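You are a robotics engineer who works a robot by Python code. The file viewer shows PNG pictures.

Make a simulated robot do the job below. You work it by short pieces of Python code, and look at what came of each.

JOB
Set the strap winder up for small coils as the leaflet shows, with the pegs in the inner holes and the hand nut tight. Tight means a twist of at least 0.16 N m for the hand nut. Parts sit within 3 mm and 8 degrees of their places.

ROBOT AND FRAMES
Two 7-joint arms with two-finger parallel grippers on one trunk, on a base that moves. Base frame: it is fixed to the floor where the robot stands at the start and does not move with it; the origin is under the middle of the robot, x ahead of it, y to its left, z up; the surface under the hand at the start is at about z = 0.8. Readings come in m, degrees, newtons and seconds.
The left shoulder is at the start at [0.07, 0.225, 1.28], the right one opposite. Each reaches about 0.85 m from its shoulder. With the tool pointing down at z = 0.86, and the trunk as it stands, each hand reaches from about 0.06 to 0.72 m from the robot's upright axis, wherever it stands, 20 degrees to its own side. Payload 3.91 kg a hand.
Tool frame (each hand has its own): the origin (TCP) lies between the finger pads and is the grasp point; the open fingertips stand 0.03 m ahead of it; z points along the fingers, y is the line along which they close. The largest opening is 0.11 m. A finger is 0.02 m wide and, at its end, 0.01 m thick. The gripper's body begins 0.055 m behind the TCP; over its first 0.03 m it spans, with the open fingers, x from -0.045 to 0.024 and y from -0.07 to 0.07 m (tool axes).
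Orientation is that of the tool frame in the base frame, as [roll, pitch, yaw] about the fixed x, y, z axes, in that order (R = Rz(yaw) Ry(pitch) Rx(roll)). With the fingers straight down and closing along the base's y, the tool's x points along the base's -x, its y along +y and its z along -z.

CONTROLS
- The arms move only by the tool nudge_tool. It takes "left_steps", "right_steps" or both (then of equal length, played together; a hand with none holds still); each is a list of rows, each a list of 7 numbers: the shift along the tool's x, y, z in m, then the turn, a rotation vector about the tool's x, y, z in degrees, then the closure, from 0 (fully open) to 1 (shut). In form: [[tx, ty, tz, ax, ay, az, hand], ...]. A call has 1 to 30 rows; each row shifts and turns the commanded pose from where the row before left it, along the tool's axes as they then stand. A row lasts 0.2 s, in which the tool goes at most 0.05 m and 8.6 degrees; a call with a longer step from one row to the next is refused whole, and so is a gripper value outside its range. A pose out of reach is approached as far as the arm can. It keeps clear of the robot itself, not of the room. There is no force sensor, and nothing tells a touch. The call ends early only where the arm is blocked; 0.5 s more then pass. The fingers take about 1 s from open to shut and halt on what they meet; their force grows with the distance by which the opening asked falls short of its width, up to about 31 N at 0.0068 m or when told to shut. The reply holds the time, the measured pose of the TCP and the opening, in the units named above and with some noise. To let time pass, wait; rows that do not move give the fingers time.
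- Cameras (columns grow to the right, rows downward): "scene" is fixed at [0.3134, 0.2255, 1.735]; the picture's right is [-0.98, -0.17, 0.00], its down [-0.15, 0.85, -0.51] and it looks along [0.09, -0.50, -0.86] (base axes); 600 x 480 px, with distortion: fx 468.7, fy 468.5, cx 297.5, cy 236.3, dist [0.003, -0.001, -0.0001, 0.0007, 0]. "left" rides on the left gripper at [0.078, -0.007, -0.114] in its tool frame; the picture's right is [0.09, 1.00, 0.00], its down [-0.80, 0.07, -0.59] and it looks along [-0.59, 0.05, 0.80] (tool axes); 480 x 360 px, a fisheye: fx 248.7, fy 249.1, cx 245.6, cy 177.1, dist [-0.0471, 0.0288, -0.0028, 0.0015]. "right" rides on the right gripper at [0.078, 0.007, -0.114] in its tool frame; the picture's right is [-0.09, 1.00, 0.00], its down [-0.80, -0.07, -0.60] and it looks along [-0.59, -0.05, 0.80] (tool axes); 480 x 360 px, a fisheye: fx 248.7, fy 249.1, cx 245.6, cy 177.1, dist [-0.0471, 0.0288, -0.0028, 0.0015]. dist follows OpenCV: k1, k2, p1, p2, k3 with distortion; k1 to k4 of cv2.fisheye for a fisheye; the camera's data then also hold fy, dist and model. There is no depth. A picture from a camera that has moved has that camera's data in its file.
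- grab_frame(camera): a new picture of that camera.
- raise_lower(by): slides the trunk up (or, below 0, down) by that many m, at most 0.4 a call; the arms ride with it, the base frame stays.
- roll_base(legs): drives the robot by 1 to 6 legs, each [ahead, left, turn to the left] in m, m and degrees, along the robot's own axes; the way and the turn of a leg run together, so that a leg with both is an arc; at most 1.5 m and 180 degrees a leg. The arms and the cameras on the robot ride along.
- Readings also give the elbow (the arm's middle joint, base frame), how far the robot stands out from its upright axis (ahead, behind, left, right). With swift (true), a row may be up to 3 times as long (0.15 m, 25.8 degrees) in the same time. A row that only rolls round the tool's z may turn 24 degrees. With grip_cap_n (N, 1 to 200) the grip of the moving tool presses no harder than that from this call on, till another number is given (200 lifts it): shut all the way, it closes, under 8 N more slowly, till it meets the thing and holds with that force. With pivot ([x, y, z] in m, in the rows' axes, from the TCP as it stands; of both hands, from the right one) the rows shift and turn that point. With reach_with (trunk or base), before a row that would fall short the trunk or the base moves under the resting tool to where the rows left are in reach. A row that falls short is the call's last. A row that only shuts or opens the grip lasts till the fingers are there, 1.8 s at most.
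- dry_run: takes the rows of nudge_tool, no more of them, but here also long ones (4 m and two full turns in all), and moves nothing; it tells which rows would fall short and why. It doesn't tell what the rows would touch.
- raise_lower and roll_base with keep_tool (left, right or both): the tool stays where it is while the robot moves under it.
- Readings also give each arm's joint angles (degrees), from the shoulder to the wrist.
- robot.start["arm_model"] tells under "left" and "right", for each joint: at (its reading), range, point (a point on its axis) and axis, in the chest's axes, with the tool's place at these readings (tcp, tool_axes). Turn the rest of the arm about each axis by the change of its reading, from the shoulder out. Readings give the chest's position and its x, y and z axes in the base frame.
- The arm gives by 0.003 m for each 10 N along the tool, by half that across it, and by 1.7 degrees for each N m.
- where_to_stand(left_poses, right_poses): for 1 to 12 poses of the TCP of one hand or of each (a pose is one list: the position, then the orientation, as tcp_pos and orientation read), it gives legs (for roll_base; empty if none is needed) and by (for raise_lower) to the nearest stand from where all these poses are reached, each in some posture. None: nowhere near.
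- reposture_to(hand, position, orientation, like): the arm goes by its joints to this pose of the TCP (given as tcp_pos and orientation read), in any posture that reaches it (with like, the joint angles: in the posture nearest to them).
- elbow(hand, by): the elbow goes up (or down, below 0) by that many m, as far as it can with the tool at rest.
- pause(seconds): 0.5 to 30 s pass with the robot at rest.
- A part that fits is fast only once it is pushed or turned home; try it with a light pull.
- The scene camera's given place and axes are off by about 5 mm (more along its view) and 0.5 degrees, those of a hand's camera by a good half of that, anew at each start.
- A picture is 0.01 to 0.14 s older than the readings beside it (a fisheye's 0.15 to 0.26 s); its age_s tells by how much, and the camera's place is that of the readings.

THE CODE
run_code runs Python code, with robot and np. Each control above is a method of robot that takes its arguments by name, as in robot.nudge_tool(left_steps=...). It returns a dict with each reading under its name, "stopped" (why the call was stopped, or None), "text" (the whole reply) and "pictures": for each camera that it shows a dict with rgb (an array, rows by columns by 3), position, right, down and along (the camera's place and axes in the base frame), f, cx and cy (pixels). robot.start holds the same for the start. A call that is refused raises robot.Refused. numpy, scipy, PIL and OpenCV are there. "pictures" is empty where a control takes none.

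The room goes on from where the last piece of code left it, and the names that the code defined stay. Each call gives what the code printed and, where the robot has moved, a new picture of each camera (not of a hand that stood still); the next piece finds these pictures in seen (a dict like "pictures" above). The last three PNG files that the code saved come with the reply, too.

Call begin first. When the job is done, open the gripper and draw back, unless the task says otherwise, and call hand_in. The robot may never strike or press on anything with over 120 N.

Request:
begin()

```text
The code runs in /workdir/runs/start0.
clock: 0.0
left_tcp_pos: [0.3074, -0.0059, 1.2268]
left_orientation: [179.9, -0.1, 179.9]
left_opening: 0.1099
left_joint angles: [150.6, 16.5, -103.6, 119.3, -60.7, 52.1, -160.1]
left_elbow: [0.2181, 0.2926, 1.5345]
right_tcp_pos: [0.3283, -0.5087, 1.205]
right_orientation: [179.9, -0.1, -180.0]
right_opening: 0.1099
right_joint angles: [16.8, 130.1, -15.2, 105.8, -83.8, 38.0, 96.5]
right_elbow: [0.0362, -0.4596, 1.4684]
trunk travel left (down, up): [-0.775, 0.165]
robot x, y, heading: [-0.0016, -0.0015, 0.0]
stands out: [0.373, 0.265, 0.355, 0.579]
chest position: [0.0048, -0.0029, 1.279]
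chest axes: [[1.0, 0.0, -0.0025], [0.0, 1.0, 0.0019], [0.0025, -0.0019, 1.0]]
at 0 s; pictures: scene, right, left
```

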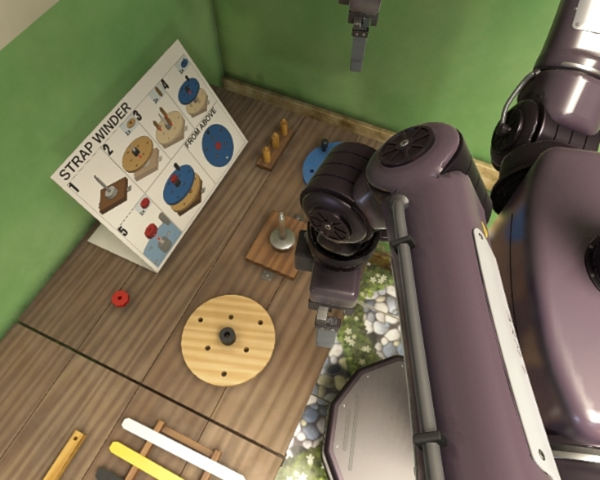

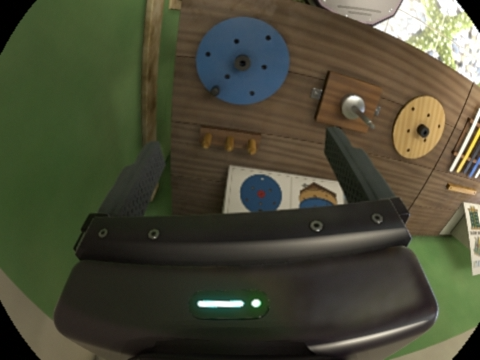

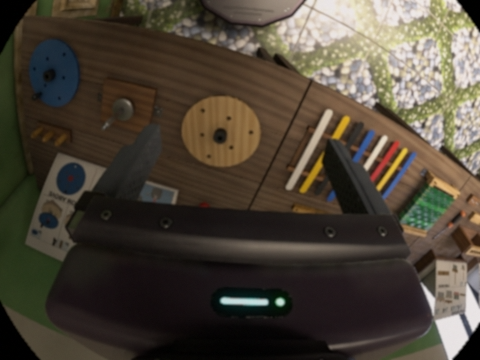

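```python
import cv2, json
from PIL import Image
print({k:(v if k!='pictures' else None) for k,v in robot.start.items()})
P=robot.start['pictures']
for k,v in P.items():
    print(k,{a:b for a,b in v.items() if a!='rgb'})
def crop(p,box,s,name):
    im=Image.fromarray(p['rgb']).crop(box)
    im=im.resize((int(im.width*s),int(im.height*s)),Image.LANCZOS); im.save(name)
crop(P['scene'],(40,30,260,290),4.5,'a.png')
crop(P['scene'],(90,100,370,400),3.5,'b.png')
crop(P['right'],(160,0,480,230),3.5,'c.png')
```

```text
{'stopped': None, 'text': 'clock: 0.0\nleft_tcp_pos: [0.3074, -0.0059, 1.2268]\nleft_orientation: [179.9, -0.1, 179.9]\nleft_opening: 0.1099\nleft_joint angles: [150.6, 16.5, -103.6, 119.3, -60.7, 52.1, -160.1]\nleft_elbow: [0.2181, 0.2926, 1.5345]\nright_tcp_pos: [0.3283, -0.5087, 1.205]\nright_orientation: [179.9, -0.1, -180.0]\nright_opening: 0.1099\nright_joint angles: [16.8, 130.1, -15.2, 105.8, -83.8, 38.0, 96.5]\nright_elbow: [0.0362, -0.4596, 1.4684]\ntrunk travel left (down, up): [-0.775, 0.165]\nrobot x, y, heading: [-0.0016, -0.0015, 0.0]\nstands out: [0.373, 0.265, 0.355, 0.579]\nchest position: [0.0048, -0.0029, 1.279]\nchest axes: [[1.0, 0.0, -0.0025], [0.0, 1.0, 0.0019], [0.0025, -0.0019, 1.0]]', 'clock': 0.0, 'left_tcp_pos': [0.3074, -0.0059, 1.2268], 'left_orientation': [179.9, -0.1, 179.9], 'left_opening': 0.1099, 'left_joint angles': [150.6, 16.5, -103.6, 119.3, -60.7, 52.1, -160.1], 'left_elbow': [0.2181, 0.2926, 1.5345], 'right_tcp_pos': [0.3283, -0.5087, 1.205], 'right_orientation': [179.9, -0.1, -180.0], 'right_opening': 0.1099, 'right_joint angles': [16.8, 130.1, -15.2, 105.8, -83.8, 38.0, 96.5], 'right_elbow': [0.0362, -0.4596, 1.4684], 'trunk travel left (down, up)': [-0.775, 0.165], 'robot x, y, heading': [-0.0016, -0.0015, 0.0], 'stands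 out': [0.373, 0.265, 0.355, 0.579], 'chest position': [0.0048, -0.0029, 1.279], 'chest axes': [[1.0, 0.0, -0.0025], [0.0, 1.0, 0.0019], [0.0025, -0.0019, 1.0]], 'pictures': None, 'arm_model': {'left': {'at': [150.63, 16.51, -103.65, 119.3, -60.7, 52.09, -160.12], 'range': [[-66.0, 170.0], [-23.0, 147.0], [-147.0, 147.0], [2.0, 144.0], [-84.0, 84.0], [-115.0, 115.0], [-172.0, 172.0]], 'point': [[0.0668, 0.1574, 0.0001], [0.0668, 0.2274, -0.0001], [0.109, 0.2532, 0.0752], [0.2141, 0.2945, 0.2533], [0.245, 0.0191, 0.1842], [0.3008, -0.0012, 0.1384], [0.301, -0.0013, 0.0834]], 'axis': [[0.0, -1.0, 0.0019], [-0.8727, 0.0009, 0.4883], [-0.4682, -0.2858, -0.8361], [0.8153, 0.2252, -0.5335], [-0.5751, 0.2067, -0.7916], [0.3396, 0.9406, -0.0012], [-0.0036, 0.0025, 1.0]], 'slides': [False, False, False, False, False, False, False], 'tcp': [0.3015, -0.0016, -0.0516], 'tool_axes': [[-1.0, -0.0004, -0.0036], [-0.0004, 1.0, -0.0025], [0.0036, -0.0025, -1.0]]}, 'right': {'at': [16.79, 130.06, -15.18, 105.79, -83.79, 38.0, 96.45], 'range': [[-66.0, 170.0], [-23.0, 147.0], [-147.0, 147.0], [2.0, 144.0], [-84.0, 84.0], [-115.0, 115.0], [-172.0, 172.0]], 'point': [[0.0668, -0.1526, 0.0007], [0.0668, -0.2226, 0.0008], [0.05, -0.2913, 0.0563], [0.0302, -0.4552, 0.1877], [0.3157, -0.4577, 0.1768], [0.3212, -0.5038, 0.1179], [0.3214, -0.5039, 0.0629]], 'axis': [[0.0, -1.0, 0.0019], [-0.9566, -0.0006, -0.2913], [-0.1874, -0.7642, 0.6171], [0.0353, 0.6226, 0.7818], [0.0867, -0.7812, 0.6182], [0.9936, 0.1131, 0.0035], [0.0039, -0.0029, -1.0]], 'slides': [False, False, False, False, False, False, False], 'tcp': [0.3219, -0.5043, -0.0721], 'tool_axes': [[-1.0, -0.0007, -0.0039], [-0.0007, 1.0, -0.0029], [0.0039, -0.0029, -1.0]]}}}
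scene {'position': array([0.3134, 0.2255, 1.735 ]), 'right': array([-0.9848, -0.1738,  0.    ]), 'down': array([-0.15  ,  0.8497, -0.5054]), 'along': array([ 0.0879, -0.4977, -0.8629]), 'f': 468.7, 'cx': 297.5, 'cy': 236.3, 'fy': 468.5, 'dist': array([ 0.003 , -0.001 , -0.0001,  0.0007,  0.    ]), 'model': 'radial', 'age_s': 0.039}
right {'position': array([ 0.2504, -0.5039,  1.3186]), 'right': array([8.780e-02, 9.962e-01, 8.000e-04]), 'down': array([ 0.8019, -0.0711,  0.5932]), 'along': array([ 0.591 , -0.0515, -0.805 ]), 'f': 248.7, 'cx': 245.6, 'cy': 177.1, 'fy': 249.1, 'dist': array([-0.0471,  0.0288, -0.0028,  0.0015]), 'model': 'fisheye', 'age_s': 0.179}
left {'position': array([ 0.2293, -0.0136,  1.3395]), 'right': array([-0.0877,  0.9962,  0.0019]), 'down': array([0.8018, 0.0695, 0.5934]), 'along': array([ 0.591 ,  0.0536, -0.8049]), 'f': 248.7, 'cx': 245.6, 'cy': 177.1, 'fy': 249.1, 'dist': array([-0.0471,  0.0288, -0.0028,  0.0015]), 'model': 'fisheye', 'age_s': 0.226}
at 0 s; pictures: a.png, b.png, c.png
```

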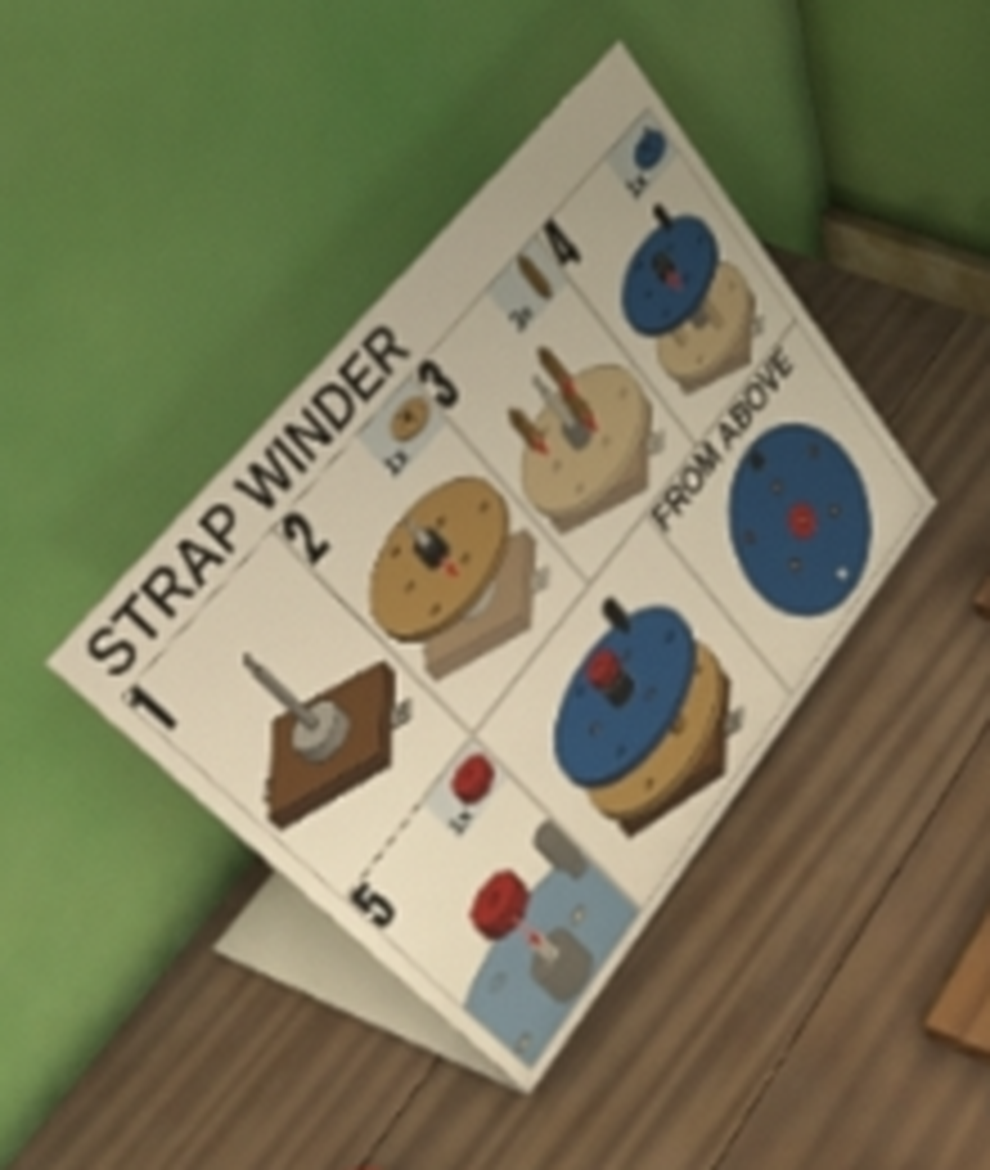

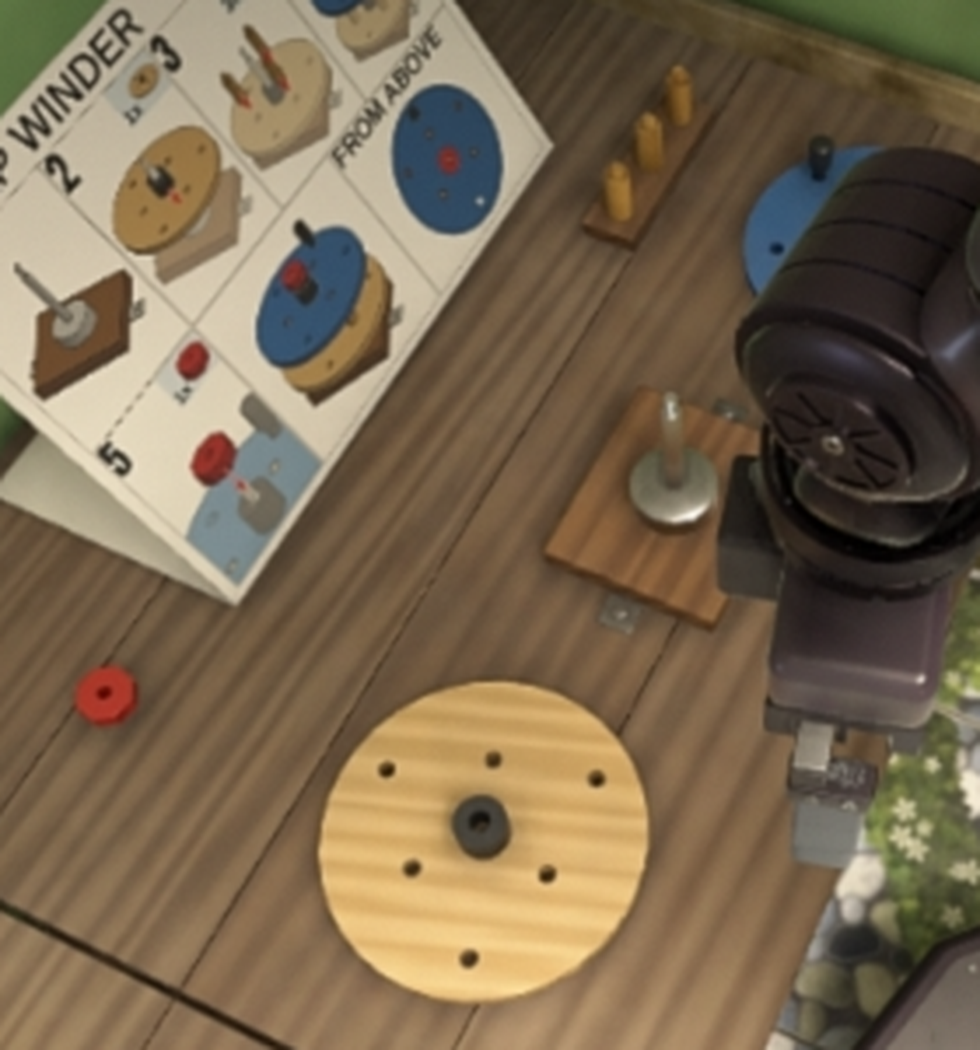

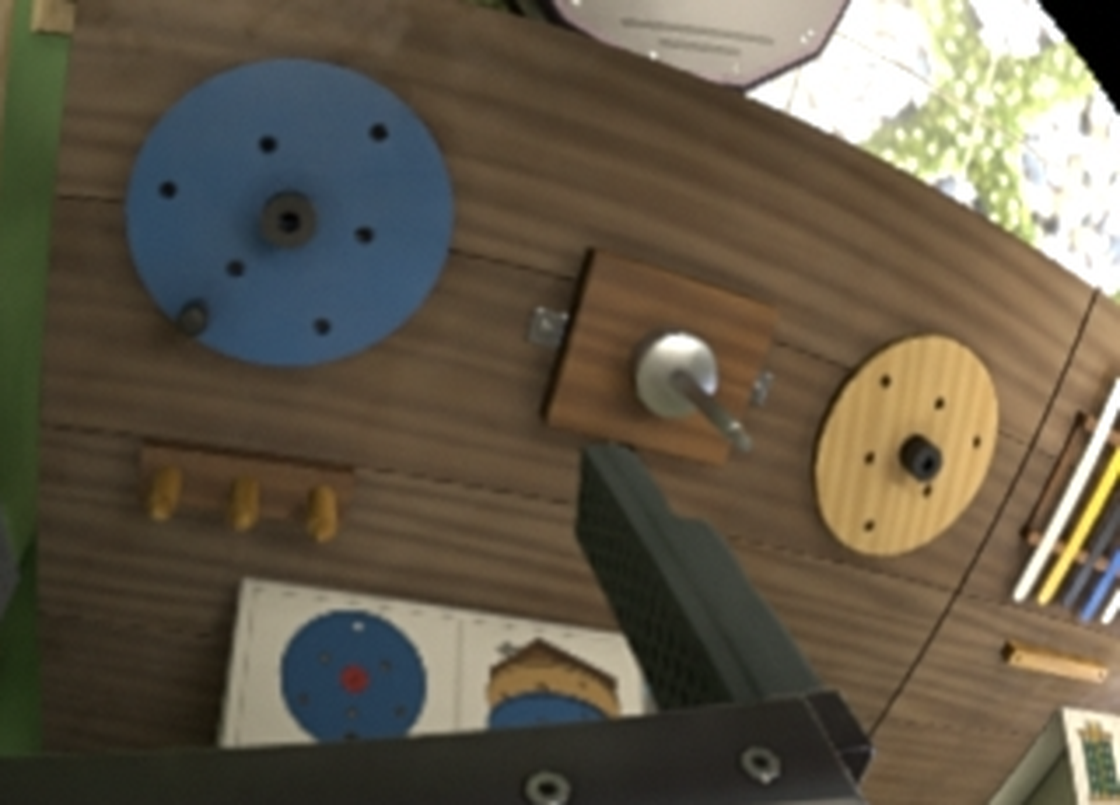

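```python
from scipy.spatial.transform import Rotation as Ro
np.set_printoptions(precision=4,suppress=True,linewidth=150)
def Kof(p): return np.array([[p['f'],0,p['cx']],[0,p['fy'],p['cy']],[0,0,1.]])
def Rof(p):
    R=np.array([p['right'],p['down'],p['along']]).T
    u,s,vt=np.linalg.svd(R); return u@vt
def ray(p,uv):
    uv=np.array(uv,float).reshape(-1,1,2)
    if p['model']=='fisheye': n=cv2.fisheye.undistortPoints(uv,Kof(p),np.array(p['dist'],float))
    else: n=cv2.undistortPoints(uv,Kof(p),np.array(p['dist'],float))
    n=n.reshape(-1,2); d=np.c_[n,np.ones(len(n))]@Rof(p).T
    return d/np.linalg.norm(d,axis=1)[:,None]
def onz(p,uv,z):
    d=ray(p,uv); o=np.array(p['position']); r=o+d*((z-o[2])/d[:,2])[:,None]
    return r[0] if len(r)==1 else r
def proj(p,X):
    X=np.array(X,float).reshape(-1,3); c=(X-p['position'])@Rof(p)
    if p['model']=='fisheye':
        r=np.hypot(c[:,0],c[:,1]); th=np.arctan2(r,c[:,2]); k=p['dist']
        td=th*(1+k[0]*th**2+k[1]*th**4+k[2]*th**6+k[3]*th**8)
        s=td/np.maximum(r,1e-12)
        out=np.c_[p['f']*c[:,0]*s+p['cx'],p['fy']*c[:,1]*s+p['cy']]
    else:
        out=cv2.projectPoints(c,np.zeros(3),np.zeros(3),Kof(p),np.array(p['dist'],float))[0].reshape(-1,2)
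    return out[0] if len(out)==1 else out
def tri(obs):
    A=np.zeros((3,3));b=np.zeros(3)
    for p,uv in obs:
        d=ray(p,uv)[0];M=np.eye(3)-np.outer(d,d);A+=M;b+=M@p['position']
    X=np.linalg.solve(A,b)
    return X,[np.round(proj(p,X)-np.array(uv),1) for p,uv in obs]
S,Rr,L=P['scene'],P['right'],P['left']
def sb(u,v): return (90+u/3.5-.5,100+v/3.5-.5)
def rc(u,v): return (160+u/3.5-.5,v/3.5-.5)
print('spindle top',tri([(S,sb(670,398)),(Rr,rc(743,443)),(L,(104,127))]))
print('wood hub',tri([(S,sb(480,820)),(Rr,rc(927,461)),(L,(219.5,136))]))
print('hole',tri([(S,sb(469,959)),(Rr,rc(977,442))]))
print('hole',tri([(S,sb(596,778)),(Rr,rc(885,381))]))
print('hole',tri([(S,sb(387,769)),(Rr,rc(869,526))]))
print('hole',tri([(S,sb(493,760)),(Rr,rc(869,457))]))
print('hole',tri([(S,sb(547,874)),(Rr,rc(940,403))]))
print('crank',tri([(S,sb(822,143)),(Rr,rc(191,321))]))
print('peg',tri([(S,sb(617,167)),(Rr,rc(322,531))]))
print('peg',tri([(S,sb(679,72)),(Rr,rc(159,510))]))
print('base corner',tri([(S,sb(545,548)),(Rr,rc(724,463))]))
print('nut',onz(S,sb(104,692),0.81))
print('blue',onz(Rr,rc(288,221),0.83))
# rectified leaflet
src=np.float32([[48,663],[618,42],[937,503],[529,1092]])/4.5+np.float32([40,30])-.5
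H=cv2.getPerspectiveTransform(src,np.float32([[0,0],[1200,0],[1200,850],[0,850]]))
Image.fromarray(cv2.warpPerspective(S['rgb'],H,(1200,850),flags=cv2.INTER_CUBIC)).save('a.png')
```

```text
spindle top (array([ 0.4352, -0.2848,  0.9307]), [array([1.3, 0.9]), array([-0.5, -1.4]), array([-0.3,  2.7])])
wood hub (array([ 0.5014, -0.0499,  0.8257]), [array([2.3, 1.1]), array([-0.6, -0.6]), array([-0.1,  2.8])])
hole (array([0.4953, 0.0227, 0.8081]), [array([0.5, 0.2]), array([-0.1,  0.3])])
hole (array([ 0.4479, -0.0934,  0.8073]), [array([0.6, 0.3]), array([-0.1,  0.5])])
hole (array([ 0.5715, -0.0769,  0.8086]), [array([0.3, 0.2]), array([-0.1,  0.3])])
hole (array([ 0.5108, -0.0936,  0.8072]), [array([0.5, 0.3]), array([-0.1,  0.4])])
hole (array([ 0.4631, -0.0318,  0.8083]), [array([0.6, 0.3]), array([-0.1,  0.5])])
crank (array([ 0.3863, -0.5787,  0.8387]), [array([0.2, 0.1]), array([-0. ,  0.3])])
peg (array([ 0.5222, -0.515 ,  0.8575]), [array([0.2, 0.2]), array([-0.1,  0.3])])
peg (array([ 0.4977, -0.6128,  0.856 ]), [array([-0., -0.]), array([ 0. , -0.1])])
base corner (array([ 0.5099, -0.2324,  0.8183]), [array([0.8, 0.5]), array([-0.2,  0.8])])
nut [ 0.7548 -0.0943  0.81  ]
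blue [ 0.3341 -0.5183  0.83  ]
at 0 s; pictures: a.png
```

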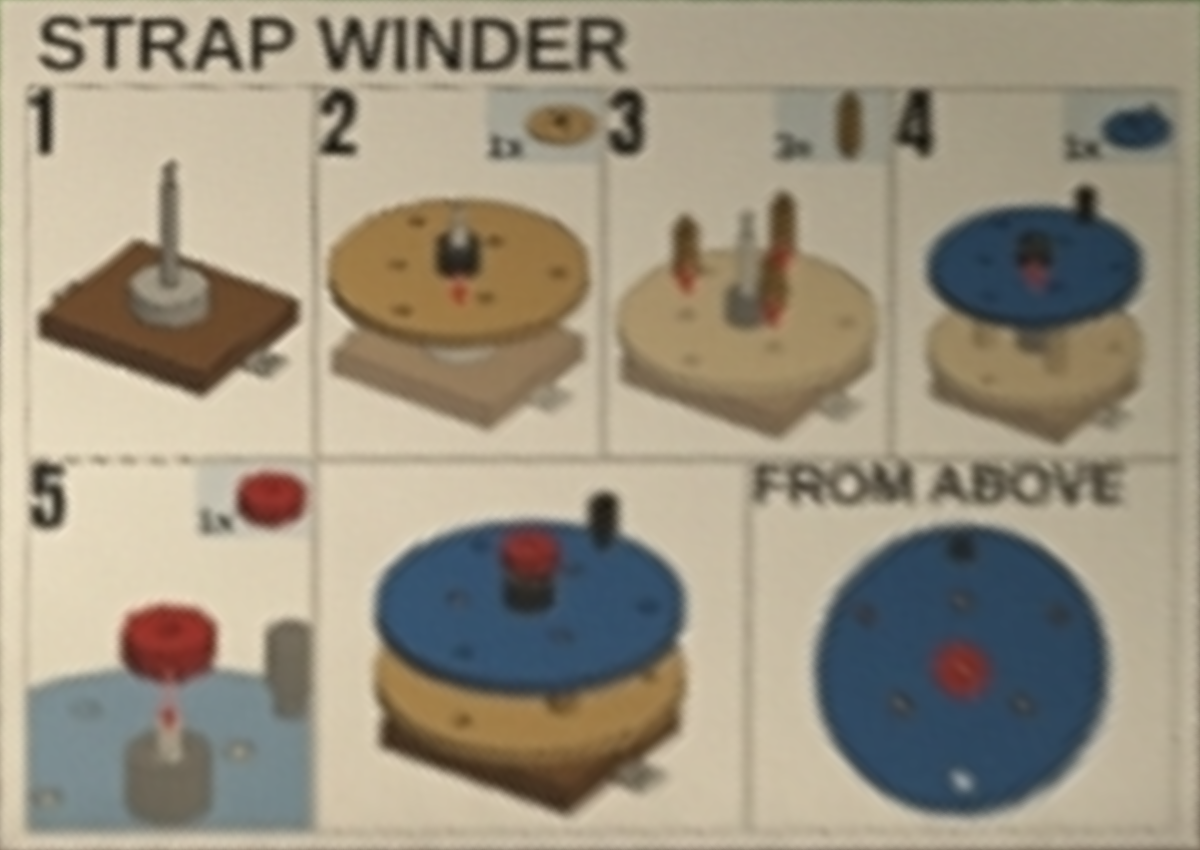

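```python
ST={k:v for k,v in robot.start.items()}
GR={'left':0.0,'right':0.0}
def upd(r):
    for k,v in r.items():
        if k not in('pictures',): ST[k]=v
    if r.get('stopped'): print('STOPPED',r['stopped'])
    return r
def pose(h,r=None):
    r=r or ST
    return np.array(r[h+'_tcp_pos']),Ro.from_euler('xyz',r[h+'_orientation'],degrees=True).as_matrix()
def Rdown(yaw=0,tilt=0):
    # yaw 0: tool x = -X (camera on the robot's side); tilt about tool y
    return Ro.from_euler('z',yaw,degrees=True).as_matrix()@np.diag([-1.,1,-1])@Ro.from_euler('y',tilt,degrees=True).as_matrix()
def eul(R): return Ro.from_matrix(R).as_euler('xyz',degrees=True)
def mkrows(p0,R0,p1,R1,g,step=0.03,astep=7.0,n=None):
    rv=Ro.from_matrix(R0.T@R1).as_rotvec()
    if n is None: n=int(max(1,np.ceil(np.linalg.norm(p1-p0)/step),np.ceil(np.degrees(np.linalg.norm(rv))/astep)))
    rows=[];R=R0.copy();dR=Ro.from_rotvec(rv/n).as_matrix()
    for i in range(n):
        rows.append([*map(float,R.T@(p1-p0)/n),*map(float,np.degrees(rv/n)),float(g)]);R=R@dR
    return rows
def run(h,rows,**kw):
    for i in range(0,len(rows),30):
        r=upd(robot.nudge_tool(**{h+'_steps':rows[i:i+30]},**kw))
        if r.get('stopped'): break
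    return r
def goto(h,p,R=None,g=None,step=0.03,astep=7.0,dry=False,**kw):
    p0,R0=pose(h)
    if R is None:R=R0
    if g is not None and not dry: GR[h]=g
    rows=mkrows(p0,R0,np.array(p,float),R,GR[h],step,astep)
    if dry: return robot.dry_run(**{h+'_steps':rows})['text']
    return run(h,rows,**kw)
def show(h):
    print(h,ST[h+'_tcp_pos'],ST[h+'_orientation'],'open',ST[h+'_opening'],'J',ST[h+'_joint angles'],'elb',ST[h+'_elbow'],'t',ST['clock'])
print(goto('left',[0.33,0.33,1.2],dry=True))
r=goto('left',[0.33,0.33,1.2]);print(r['text'])
r=robot.grab_frame(camera='right');print(r['text'],r.keys())
```

```text
left hand would fall short: row 5, 6, 7, 8, 9, 10, 11, 12 (row 5: joint 1, 7 at its end (1 is at the shoulder); short by 0.017 m and 0.0 degrees; another posture of the arm reaches the last pose; with reach_with the robot looks for a place from which the rows are in reach)
clock: 2.2
left_tcp_pos: [0.3133, 0.1185, 1.2171]
left_orientation: [179.9, -0.1, 179.9]
left_opening: 0.1099
left_joint angles: [169.9, 32.4, -127.8, 133.7, -52.7, 54.6, -172.7]
left_elbow: [0.1261, 0.3705, 1.5371]
left hand out of reach, approached as far as the arm can: row 5 (row 5: joint 1, 7 at its end (1 is at the shoulder); short by 0.019 m and 0.0 degrees)
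right_tcp_pos: [0.3284, -0.5086, 1.2047]
right_orientation: [179.9, -0.1, -180.0]
right_opening: 0.1099
right_joint angles: [16.6, 130.0, -15.2, 105.6, -83.8, 38.1, 96.3]
right_elbow: [0.033, -0.4594, 1.4669]
left joints allow a turn about the tool's z of: [0.0, -350.0]
trunk travel left (down, up): [-0.775, 0.165]
robot x, y, heading: [-0.0016, -0.0015, 0.0]
stands out: [0.373, 0.265, 0.447, 0.579]
chest position: [0.0033, -0.0018, 1.2803]
chest axes: [[1.0, 0.0, -0.0023], [0.0, 1.0, 0.0013], [0.0023, -0.0013, 1.0]]
taken dict_keys(['stopped', 'text', 'taken', 'pictures'])
at 2 s; pictures: scene, left
```

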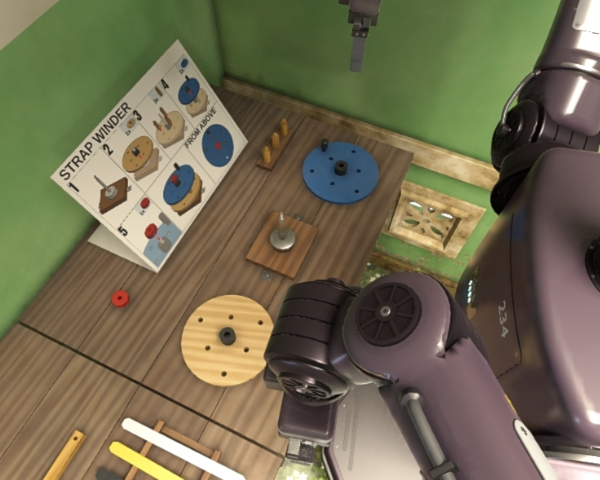

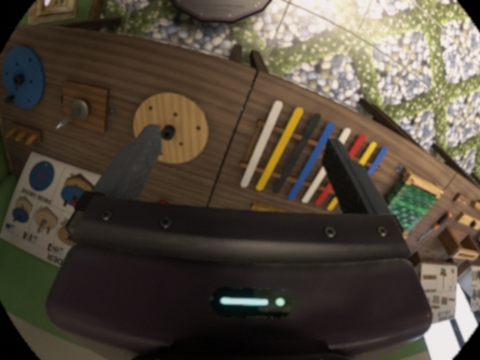

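```python
AM=robot.start['arm_model']
def chest(): return np.array(ST['chest position']),np.array(ST['chest axes']).T
def fk(h,q,pts=False):
    m=AM[h];R=np.eye(3);t=np.zeros(3);ps=[]
    for i in range(7):
        a=np.array(m['axis'][i]);a=a/np.linalg.norm(a);p=np.array(m['point'][i])
        ps.append(R@p+t)
        Ri=Ro.from_rotvec(a*np.radians(q[i]-m['at'][i])).as_matrix()
        t=R@(p-Ri@p)+t;R=R@Ri
    c,C=chest()
    T=np.array(m['tool_axes']).T
    p=C@(R@np.array(m['tcp'])+t)+c
    if pts: return np.array(ps)@C.T+c
    return p,C@R@T
print(fk('left',ST['left_joint angles']),pose('left'))
from scipy.optimize import least_squares
def ik(h,p,R,q0,w=0.002):
    rg=np.array(AM[h]['range']);mid=rg.mean(1);hw=(rg[:,1]-rg[:,0])/2
    def f(q):
        a,B=fk(h,q)
        return np.r_[(a-p)*10,Ro.from_matrix(R.T@B).as_rotvec(),w*((q-mid)/hw)**3*5]
    s=least_squares(f,np.clip(q0,rg[:,0]+1,rg[:,1]-1),bounds=(rg[:,0],rg[:,1]))
    return s.x,np.linalg.norm(s.fun[:6])
rng=np.random.default_rng(0)
def iks(h,p,R,n=12):
    rg=np.array(AM[h]['range']);out=[]
    for i in range(n):
        q,e=ik(h,np.array(p),R,rng.uniform(rg[:,0],rg[:,1]))
        if e<0.01 and not any(np.abs(q-o).max()<12 for o in out): out.append(q)
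    for q in out: print(np.round(q),'elbow',fk(h,q,True)[3])
    return out
iks('left',[0.33,0.42,1.1],Rdown(0))
for nm,p in dict(wood=[0.5,-0.05,0.83],sp=[0.435,-0.285,0.9],spH=[0.435,-0.285,1.0],peg=[0.51,-0.56,0.84],blue=[0.334,-0.52,0.83],nut=[0.755,-0.094,0.82]).items():
    print(nm);iks('right',p,Rdown(0))
```

```text
(array([0.3105, 0.1206, 1.2189]), array([[-1.    ,  0.0012, -0.0008],
       [ 0.0012,  1.    , -0.0014],
       [ 0.0008, -0.0014, -1.    ]])) (array([0.3133, 0.1185, 1.2171]), array([[-1.    ,  0.0017, -0.0017],
       [ 0.0017,  1.    ,  0.0017],
       [ 0.0017,  0.0017, -1.    ]]))
[ 11. 127. -17. 126. -64.  27. 123.] elbow [0.0556 0.4681 1.4576]
wood
[ 16.  -6. -26.  79.  19. -97.   7.] elbow [ 0.1705 -0.1866  0.9998]
[  74.   13. -102.   69.  -69.   -9.  146.] elbow [ 0.3543 -0.2738  1.1959]
sp
[  88.   58. -110.  103.  -69.   -6.  134.] elbow [ 0.2431 -0.4699  1.2672]
[ 113.  -23.  146.  107.   41.    8. -167.] elbow [ 0.3346 -0.1175  1.3755]
[-65. 136.  30. 107. -46.   6. 146.] elbow [ 0.2787 -0.4259  1.3598]
spH
[ 113.   59. -122.  111.  -74.    7.  140.] elbow [ 0.2305 -0.4722  1.3379]
[-48. 132.  31. 114. -57.  15. 146.] elbow [ 0.2369 -0.4399  1.4076]
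peg
[  74.   49. -107.   33.  -64.   18.   80.] elbow [ 0.2716 -0.4379  1.2158]
[ 37.  19.  28.  46.  42. -86. -75.] elbow [ 0.2522 -0.3333  1.0677]
[ 33.  28.  32.  45. -46. -85.   4.] elbow [ 0.2242 -0.3763  1.072 ]
blue
[   0.    6.   41.   95.   25. -100.  -66.] elbow [ 0.0873 -0.2672  0.9836]
[ 99.  18. 137.  93.  40.   6. 159.] elbow [ 0.3492 -0.332   1.311 ]
[ 30.  86. -63.  90. -56.  -3.  92.] elbow [ 0.0963 -0.5226  1.2531]
[  61.   -2.   95.   85.   81.  -28. -172.] elbow [ 0.333  -0.2359  1.1353]
nut
at 2 s; pictures: none, as the robot has not moved
```

```python
def checkpath(h,q1):
    q0=np.array(ST[h+'_joint angles'])
    for s in np.linspace(0,1,7):
        q=q0+(np.array(q1)-q0)*s
        print(fk(h,q)[0],'elb',fk(h,q,True)[3],'wr',fk(h,q,True)[5])
q,e=ik('left',np.array([0.33,0.42,1.1]),Rdown(0),np.array(ST['left_joint angles']));print(q,e)
checkpath('left',q)
print()
q2,e=ik('left',np.array([0.33,0.42,1.1]),Rdown(-60),np.array(ST['left_joint angles']));print(q2,e)
checkpath('left',q2)
q3,e=ik('left',np.array([0.33,0.42,1.1]),Rdown(60),np.array(ST['left_joint angles']));print(q3,e)
checkpath('left',q3)
```

```text
[ 149.0539   40.8976 -147.      143.8508  -84.        3.3282 -172.    ] 1.0477447038011962
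[0.3105 0.1206 1.2189] elb [0.1281 0.3732 1.5358] wr [0.3107 0.1208 1.4089]
[0.3291 0.1518 1.1907] elb [0.1434 0.3802 1.5276] wr [0.3206 0.1419 1.3802]
[0.3409 0.1873 1.1635] elb [0.1577 0.3871 1.5184] wr [0.3256 0.1625 1.3513]
[0.3461 0.2256 1.1389] elb [0.1711 0.394  1.5081] wr [0.3259 0.1824 1.3228]
[0.3452 0.2649 1.118 ] elb [0.1835 0.4007 1.4969] wr [0.3217 0.2015 1.2955]
[0.3395 0.3036 1.1017] elb [0.1947 0.4074 1.4849] wr [0.3135 0.2194 1.2701]
[0.3304 0.3399 1.0903] elb [0.2048 0.4139 1.4722] wr [0.3018 0.2362 1.247 ]

[ 135.8123   12.7768 -147.      144.      -84.        0.6566 -172.    ] 1.525138852589316
[0.3105 0.1206 1.2189] elb [0.1281 0.3732 1.5358] wr [0.3107 0.1208 1.4089]
[0.3252 0.1541 1.175 ] elb [0.156  0.3586 1.536 ] wr [0.3222 0.1294 1.3633]
[0.3317 0.1931 1.1375] elb [0.1842 0.3437 1.5322] wr [0.3257 0.1401 1.3199]
[0.3324 0.2343 1.109 ] elb [0.212  0.3285 1.5247] wr [0.3222 0.1523 1.2801]
[0.3303 0.2744 1.0901] elb [0.2389 0.313  1.5133] wr [0.313  0.1655 1.2449]
[0.328  0.3098 1.0801] elb [0.2643 0.2973 1.4984] wr [0.2996 0.1791 1.215 ]
[0.3277 0.3379 1.0767] elb [0.2878 0.2814 1.4801] wr [0.2833 0.1925 1.1907]
[ 146.0737   69.5436 -147.      114.6649  -84.       15.3055 -172.    ] 0.7949437551608663
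[0.3105 0.1206 1.2189] elb [0.1281 0.3732 1.5358] wr [0.3107 0.1208 1.4089]
[0.3492 0.1428 1.2165] elb [0.1422 0.4011 1.5136] wr [0.3403 0.1581 1.4057]
[0.3824 0.1773 1.2044] elb [0.1525 0.4269 1.488 ] wr [0.3665 0.1997 1.3924]
[0.4061 0.2217 1.1816] elb [0.1585 0.4502 1.4596] wr [0.3872 0.2438 1.3693]
[0.4164 0.2726 1.1487] elb [0.16   0.4709 1.4292] wr [0.4004 0.2889 1.3373]
[0.4104 0.3263 1.108 ] elb [0.1566 0.4885 1.3978] wr [0.4044 0.3332 1.2977]
[0.3867 0.3789 1.063 ] elb [0.1483 0.5029 1.3663] wr [0.3982 0.375  1.2526]
at 2 s; pictures: none, as the robot has not moved
```

```python
q,e=ik('left',np.array([0.33,0.45,1.18]),Rdown(0),np.array([11,127,-17,126,-64,27,123.]));print(q,e)
checkpath('left',q)
try:
    r=upd(robot.reposture_to(hand='left',position=[0.33,0.45,1.18],orientation=[180,0,180],like=list(map(float,q))));print(r['text'])
except robot.Refused as ex: print('refused',ex)
```

```text
[ 14.9741 135.7152 -15.1286 118.2619 -69.9285  40.0595 113.1527] 7.677092883103769e-05
[0.3105 0.1206 1.2189] elb [0.1281 0.3732 1.5358] wr [0.3107 0.1208 1.4089]
[0.3048 0.0746 1.2218] elb [0.1979 0.442  1.4455] wr [0.3384 0.1434 1.3957]
[0.335  0.0925 1.2304] elb [0.1902 0.4936 1.3447] wr [0.3716 0.2177 1.3686]
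[0.3724 0.1726 1.2063] elb [0.1196 0.522  1.2887] wr [0.3774 0.3218 1.3238]
[0.3733 0.2877 1.165 ] elb [0.0353 0.5229 1.3085] wr [0.3434 0.4188 1.2993]
[0.3419 0.3946 1.1534] elb [-0.0045  0.4946  1.3921] wr [0.3097 0.47   1.3248]
[0.33 0.45 1.18] elb [0.0341 0.4389 1.4893] wr [0.33 0.45 1.37]
clock: 9.1
left_tcp_pos: [0.3319, 0.4497, 1.1795]
left_orientation: [-179.9, 0.0, -180.0]
left_opening: 0.1099
left_joint angles: [16.2, 134.1, -14.8, 118.1, -72.3, 39.4, 112.3]
left_elbow: [0.0352, 0.4451, 1.4859]
right_tcp_pos: [0.327, -0.5074, 1.2048]
right_orientation: [179.9, -0.1, -180.0]
right_opening: 0.1099
right_joint angles: [16.5, 130.0, -15.2, 105.5, -83.8, 38.0, 96.2]
right_elbow: [0.033, -0.4594, 1.4669]
trunk travel left (down, up): [-0.775, 0.165]
robot x, y, heading: [-0.0016, -0.0015, 0.0]
stands out: [0.379, 0.265, 0.52, 0.578]
chest position: [0.0028, -0.001, 1.2799]
chest axes: [[1.0, 0.0, -0.0021], [0.0, 1.0, 0.0002], [0.0021, -0.0002, 1.0]]
at 9 s; pictures: scene, left
```

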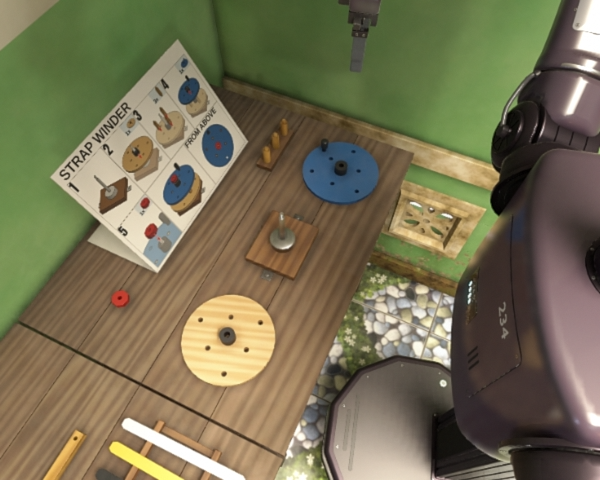

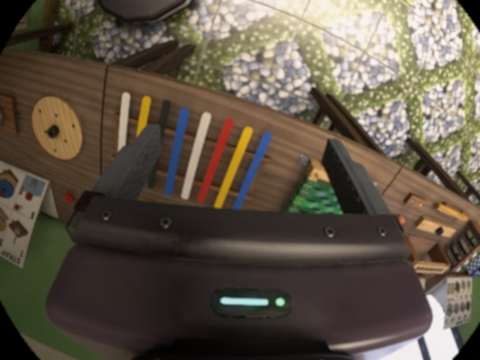

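```python
S=seen['scene']
for n,uv in dict(lf1=(247,143),lf2=(158,272),lf3=(88,240),tc=(413,151),tb=(222,88),te=(283,455)).items(): print(n,onz(S,uv,0.8))
print('leaflet top',tri([(S,(51,177)),(P['left'],(66,245))]))
V={}
def snap(name,h='right',n=1):
    robot.pause(seconds=0.5)
    ps=[];
    for i in range(n):
        ps.append(robot.grab_frame(camera=h)['pictures'][h])
    p=dict(ps[0])
    if n>1:
        p['rgb']=np.mean([q['rgb'].astype(float) for q in ps],0).round().astype(np.uint8)
        for k in('position','right','down','along'): p[k]=np.mean([q[k] for q in ps],0)
        print('pos std',np.std([q['position'] for q in ps],0)*1000,'along',np.std([q['along'] for q in ps],0)*1000)
    V[name]=p; return p
def big(p,name,s=2.5,box=None):
    crop(p,box or (0,0,p['rgb'].shape[1],p['rgb'].shape[0]),s,name)
print(goto('right',[0.36,-0.50,1.0],Rdown(0),dry=True))
r=goto('right',[0.36,-0.50,1.0],Rdown(0));show('right')
big(snap('b1',n=3),'a.png')
r=goto('right',[0.40,-0.40,1.05],Rdown(0));show('right')
big(snap('b2',n=3),'b.png')
r=goto('right',[0.435,-0.285,1.03],Rdown(0));show('right')
big(snap('s1',n=3),'c.png')
```

```text
lf1 [ 0.588  -0.5696  0.8   ]
lf2 [ 0.6968 -0.1699  0.8   ]
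lf3 [ 0.8818 -0.2202  0.8   ]
tc [ 0.159  -0.6175  0.8   ]
tb [ 0.7045 -0.757   0.8   ]
te [0.3547 0.144  0.8   ]
leaflet top (array([ 0.7037, -0.2633,  1.1104]), [array([ 74.7, -31.5]), array([47.4, 35.5])])
every row is in reach
right [0.362, -0.5005, 0.9994] [179.9, -0.1, -180.0] open 0.1099 J [-4.0, 112.5, -18.7, 106.5, -61.8, 15.3, 107.4] elb [0.0983, -0.5057, 1.3868] t 11.6
pos std [0. 0. 0.] along [0. 0. 0.]
right [0.3984, -0.4012, 1.0495] [-179.9, 0.3, 180.0] open 0.1099 J [-18.2, 118.1, 8.1, 115.0, -67.2, 18.6, 125.4] elb [0.1348, -0.4871, 1.4096] t 13.6
pos std [0. 0. 0.] along [0. 0. 0.]
right [0.4339, -0.2834, 1.0319] [179.8, -0.1, 179.8] open 0.1099 J [-40.1, 133.6, 28.3, 116.3, -57.3, 19.7, 147.6] elb [0.2199, -0.4374, 1.4334] t 15.7
pos std [0. 0. 0.] along [0. 0. 0.]
at 16 s; pictures: scene, right, a.png, b.png, c.png
```

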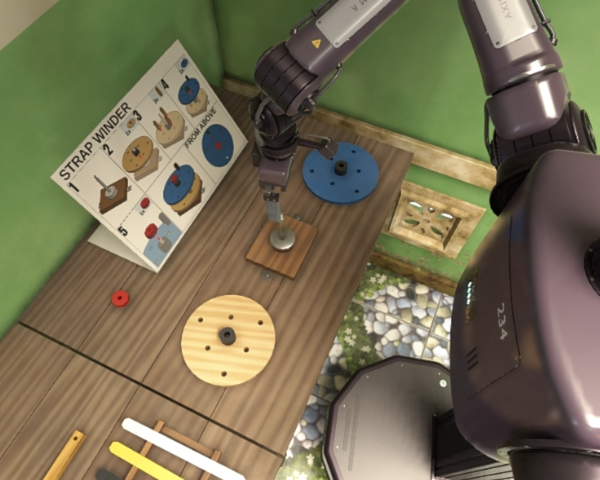

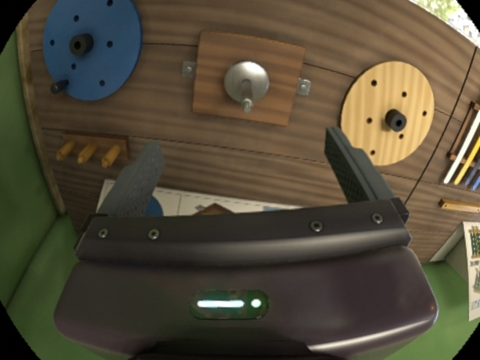

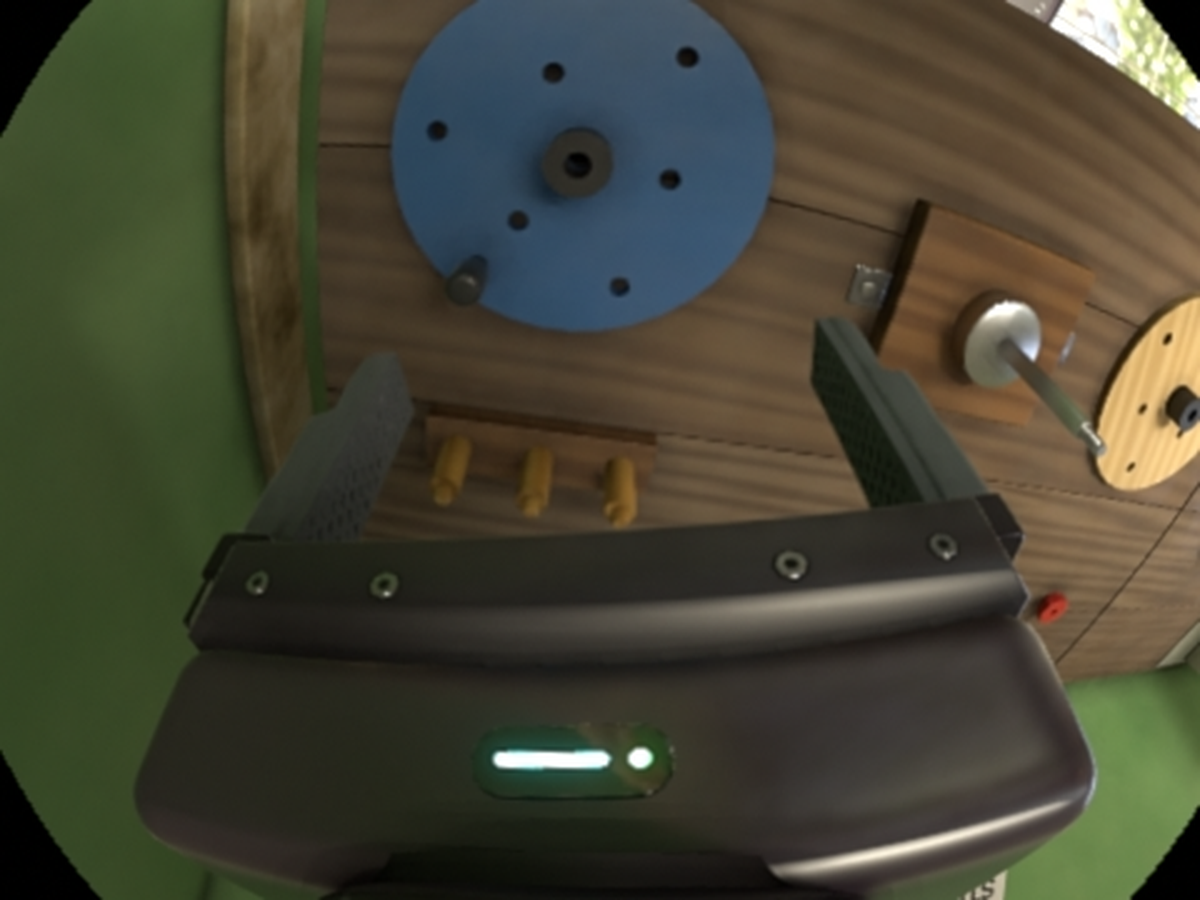

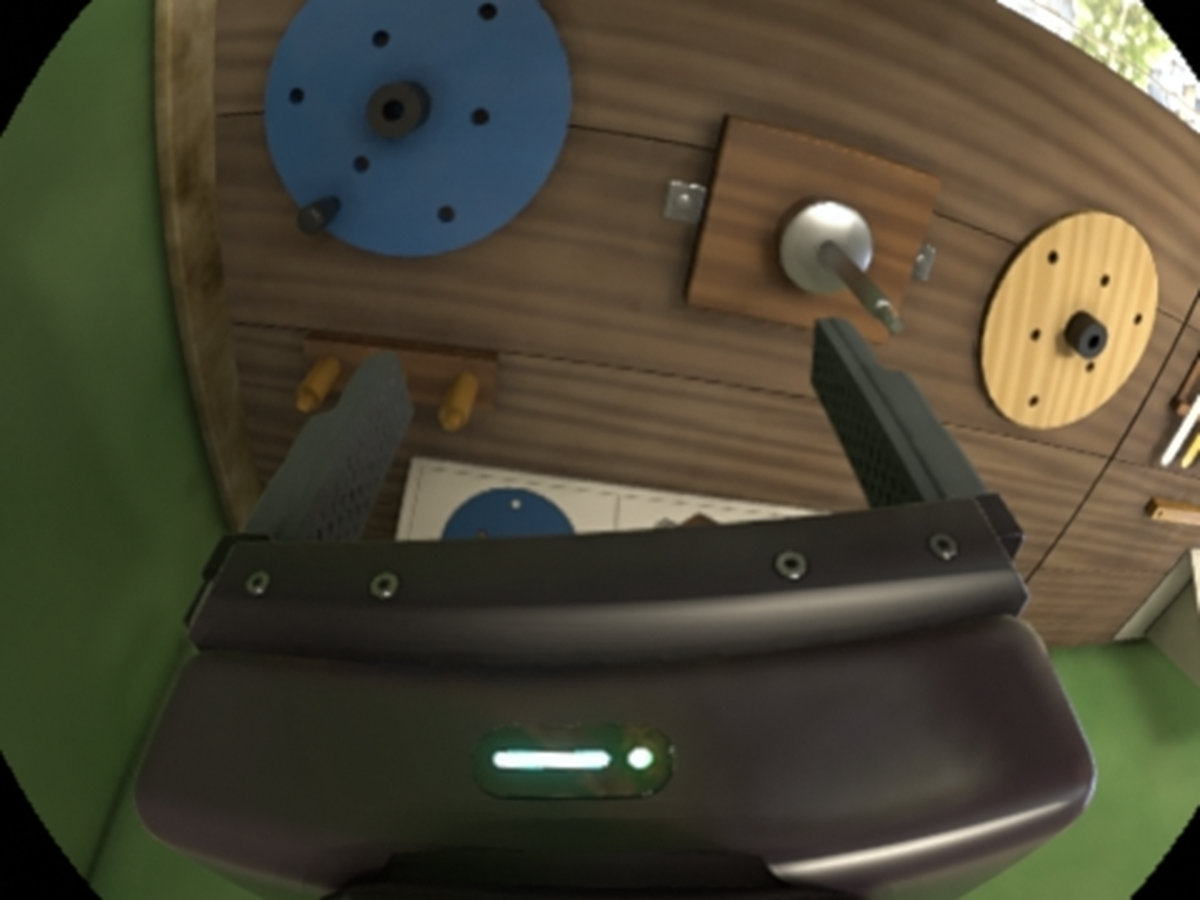

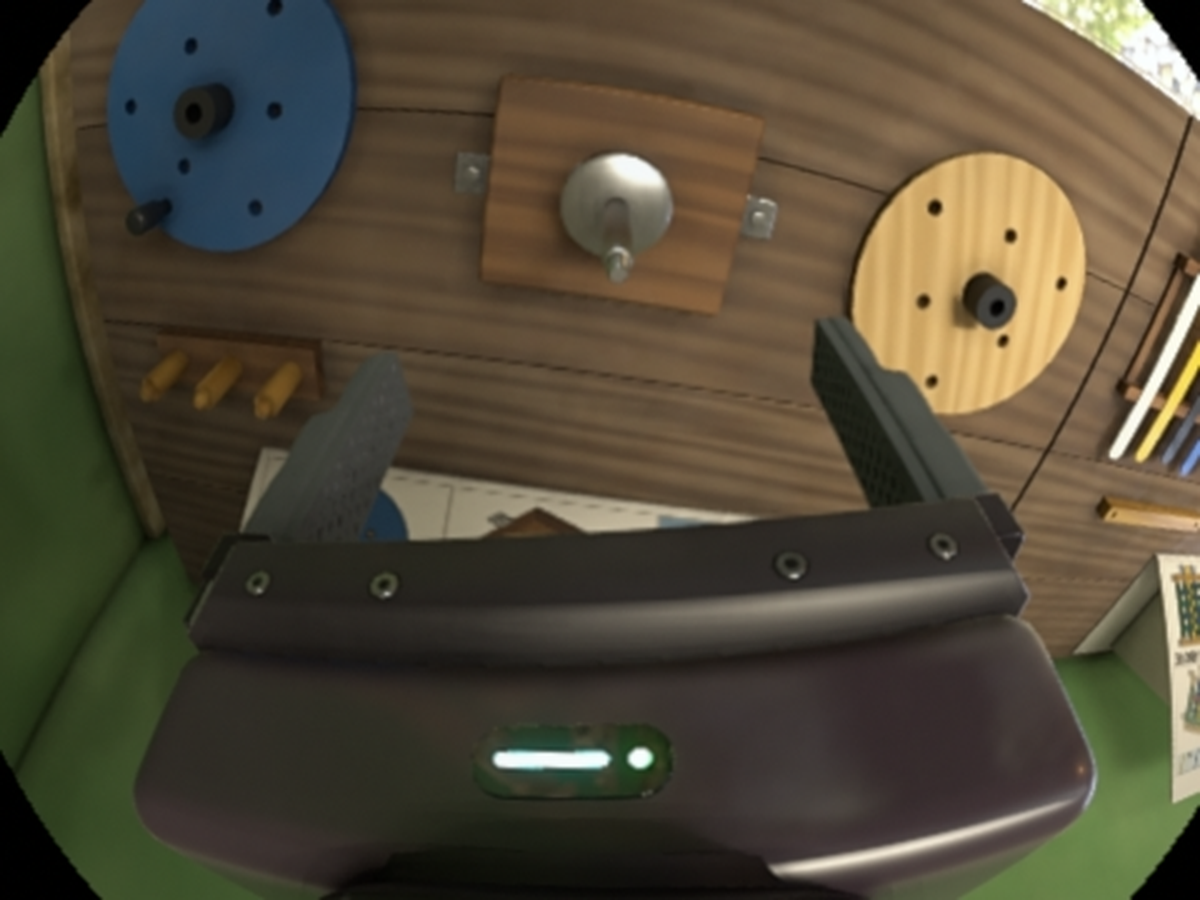

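```python
for i in range(4):
    upd(robot.pause(seconds=0.5));show('right')
p=robot.grab_frame(camera='right')['pictures']['right'];t,R=pose('right')
print(R.T@(p['position']-t),R.T@Rof(p))
def snap(name,h='right',n=2):
    upd(robot.pause(seconds=0.5))
    ps=[robot.grab_frame(camera=h)['pictures'][h] for i in range(n)]
    p=dict(ps[0]);p['rgb']=np.mean([q['rgb'].astype(float) for q in ps],0).round().astype(np.uint8)
    p['tp'],p['tR']=pose(h);p['h']=h
    V[name]=p; return p
for nm,pp,RR in [('w1',[0.47,-0.12,1.0],Rdown(0)),('w2',[0.48,-0.08,0.98],Rdown(50)),('w3',[0.48,-0.08,0.98],Rdown(90)),('s2',[0.45,-0.2,1.0],Rdown(-45)),('s3',[0.45,-0.2,1.0],Rdown(-90))]:
    print(nm,goto('right',pp,RR,dry=True))
```

```text
right [0.4337, -0.2834, 1.0323] [179.9, -0.2, 179.8] open 0.1099 J [-40.0, 133.6, 28.3, 116.4, -57.4, 19.8, 147.6] elb [0.2199, -0.4374, 1.4334] t 16.7
right [0.4337, -0.2835, 1.0323] [179.9, -0.2, 179.8] open 0.1099 J [-40.0, 133.6, 28.3, 116.4, -57.4, 19.8, 147.6] elb [0.2199, -0.4374, 1.4334] t 17.2
right [0.4337, -0.2835, 1.0323] [179.9, -0.2, 179.8] open 0.1099 J [-40.0, 133.6, 28.3, 116.4, -57.4, 19.8, 147.6] elb [0.2199, -0.4374, 1.4334] t 17.8
right [0.4337, -0.2835, 1.0323] [179.9, -0.2, 179.8] open 0.1099 J [-40.0, 133.6, 28.3, 116.4, -57.4, 19.8, 147.6] elb [0.2199, -0.4374, 1.4334] t 18.3
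[ 0.0784  0.0058 -0.1141] [[-0.0855 -0.8017 -0.5915]
 [ 0.9963 -0.0677 -0.0523]
 [ 0.0019 -0.5938  0.8046]]
w1 right hand would fall short: row 5, 6 (row 5: joint 1, 2 at its end (1 is at the shoulder); short by 0.006 m and 0.0 degrees; another posture of the arm reaches the last pose; with reach_with the robot looks for a place from which the rows are in reach)
w2 right hand would fall short: row 6, 7, 8 (row 6: joint 1, 2 at its end (1 is at the shoulder); short by 0.027 m and 6.0 degrees; another posture of the arm reaches the last pose; with reach_with the robot looks for a place from which the rows are in reach)
w3 right hand would fall short: row 9, 10, 11, 12, 13 (row 9: joint 1, 2 at its end (1 is at the shoulder); short by 0.012 m and 5.0 degrees; another posture of the arm reaches the last pose; with reach_with the robot looks for a place from which the rows are in reach)
s2 right hand would fall short: row 5, 6, 7 (row 5: joint 1, 7 at its end (1 is at the shoulder); short by 0.014 m and 6.0 degrees; another posture of the arm reaches the last pose; with reach_with the robot looks for a place from which the rows are in reach)
s3 right hand would fall short: row 5, 6, 7, 8, 9, 10, 11, 12, 13 (row 5: joint 1, 7 at its end (1 is at the shoulder); short by 0.008 m and 7.0 degrees; another posture of the arm reaches the last pose; with reach_with the robot looks for a place from which the rows are in reach)
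at 18 s; pictures: scene
```

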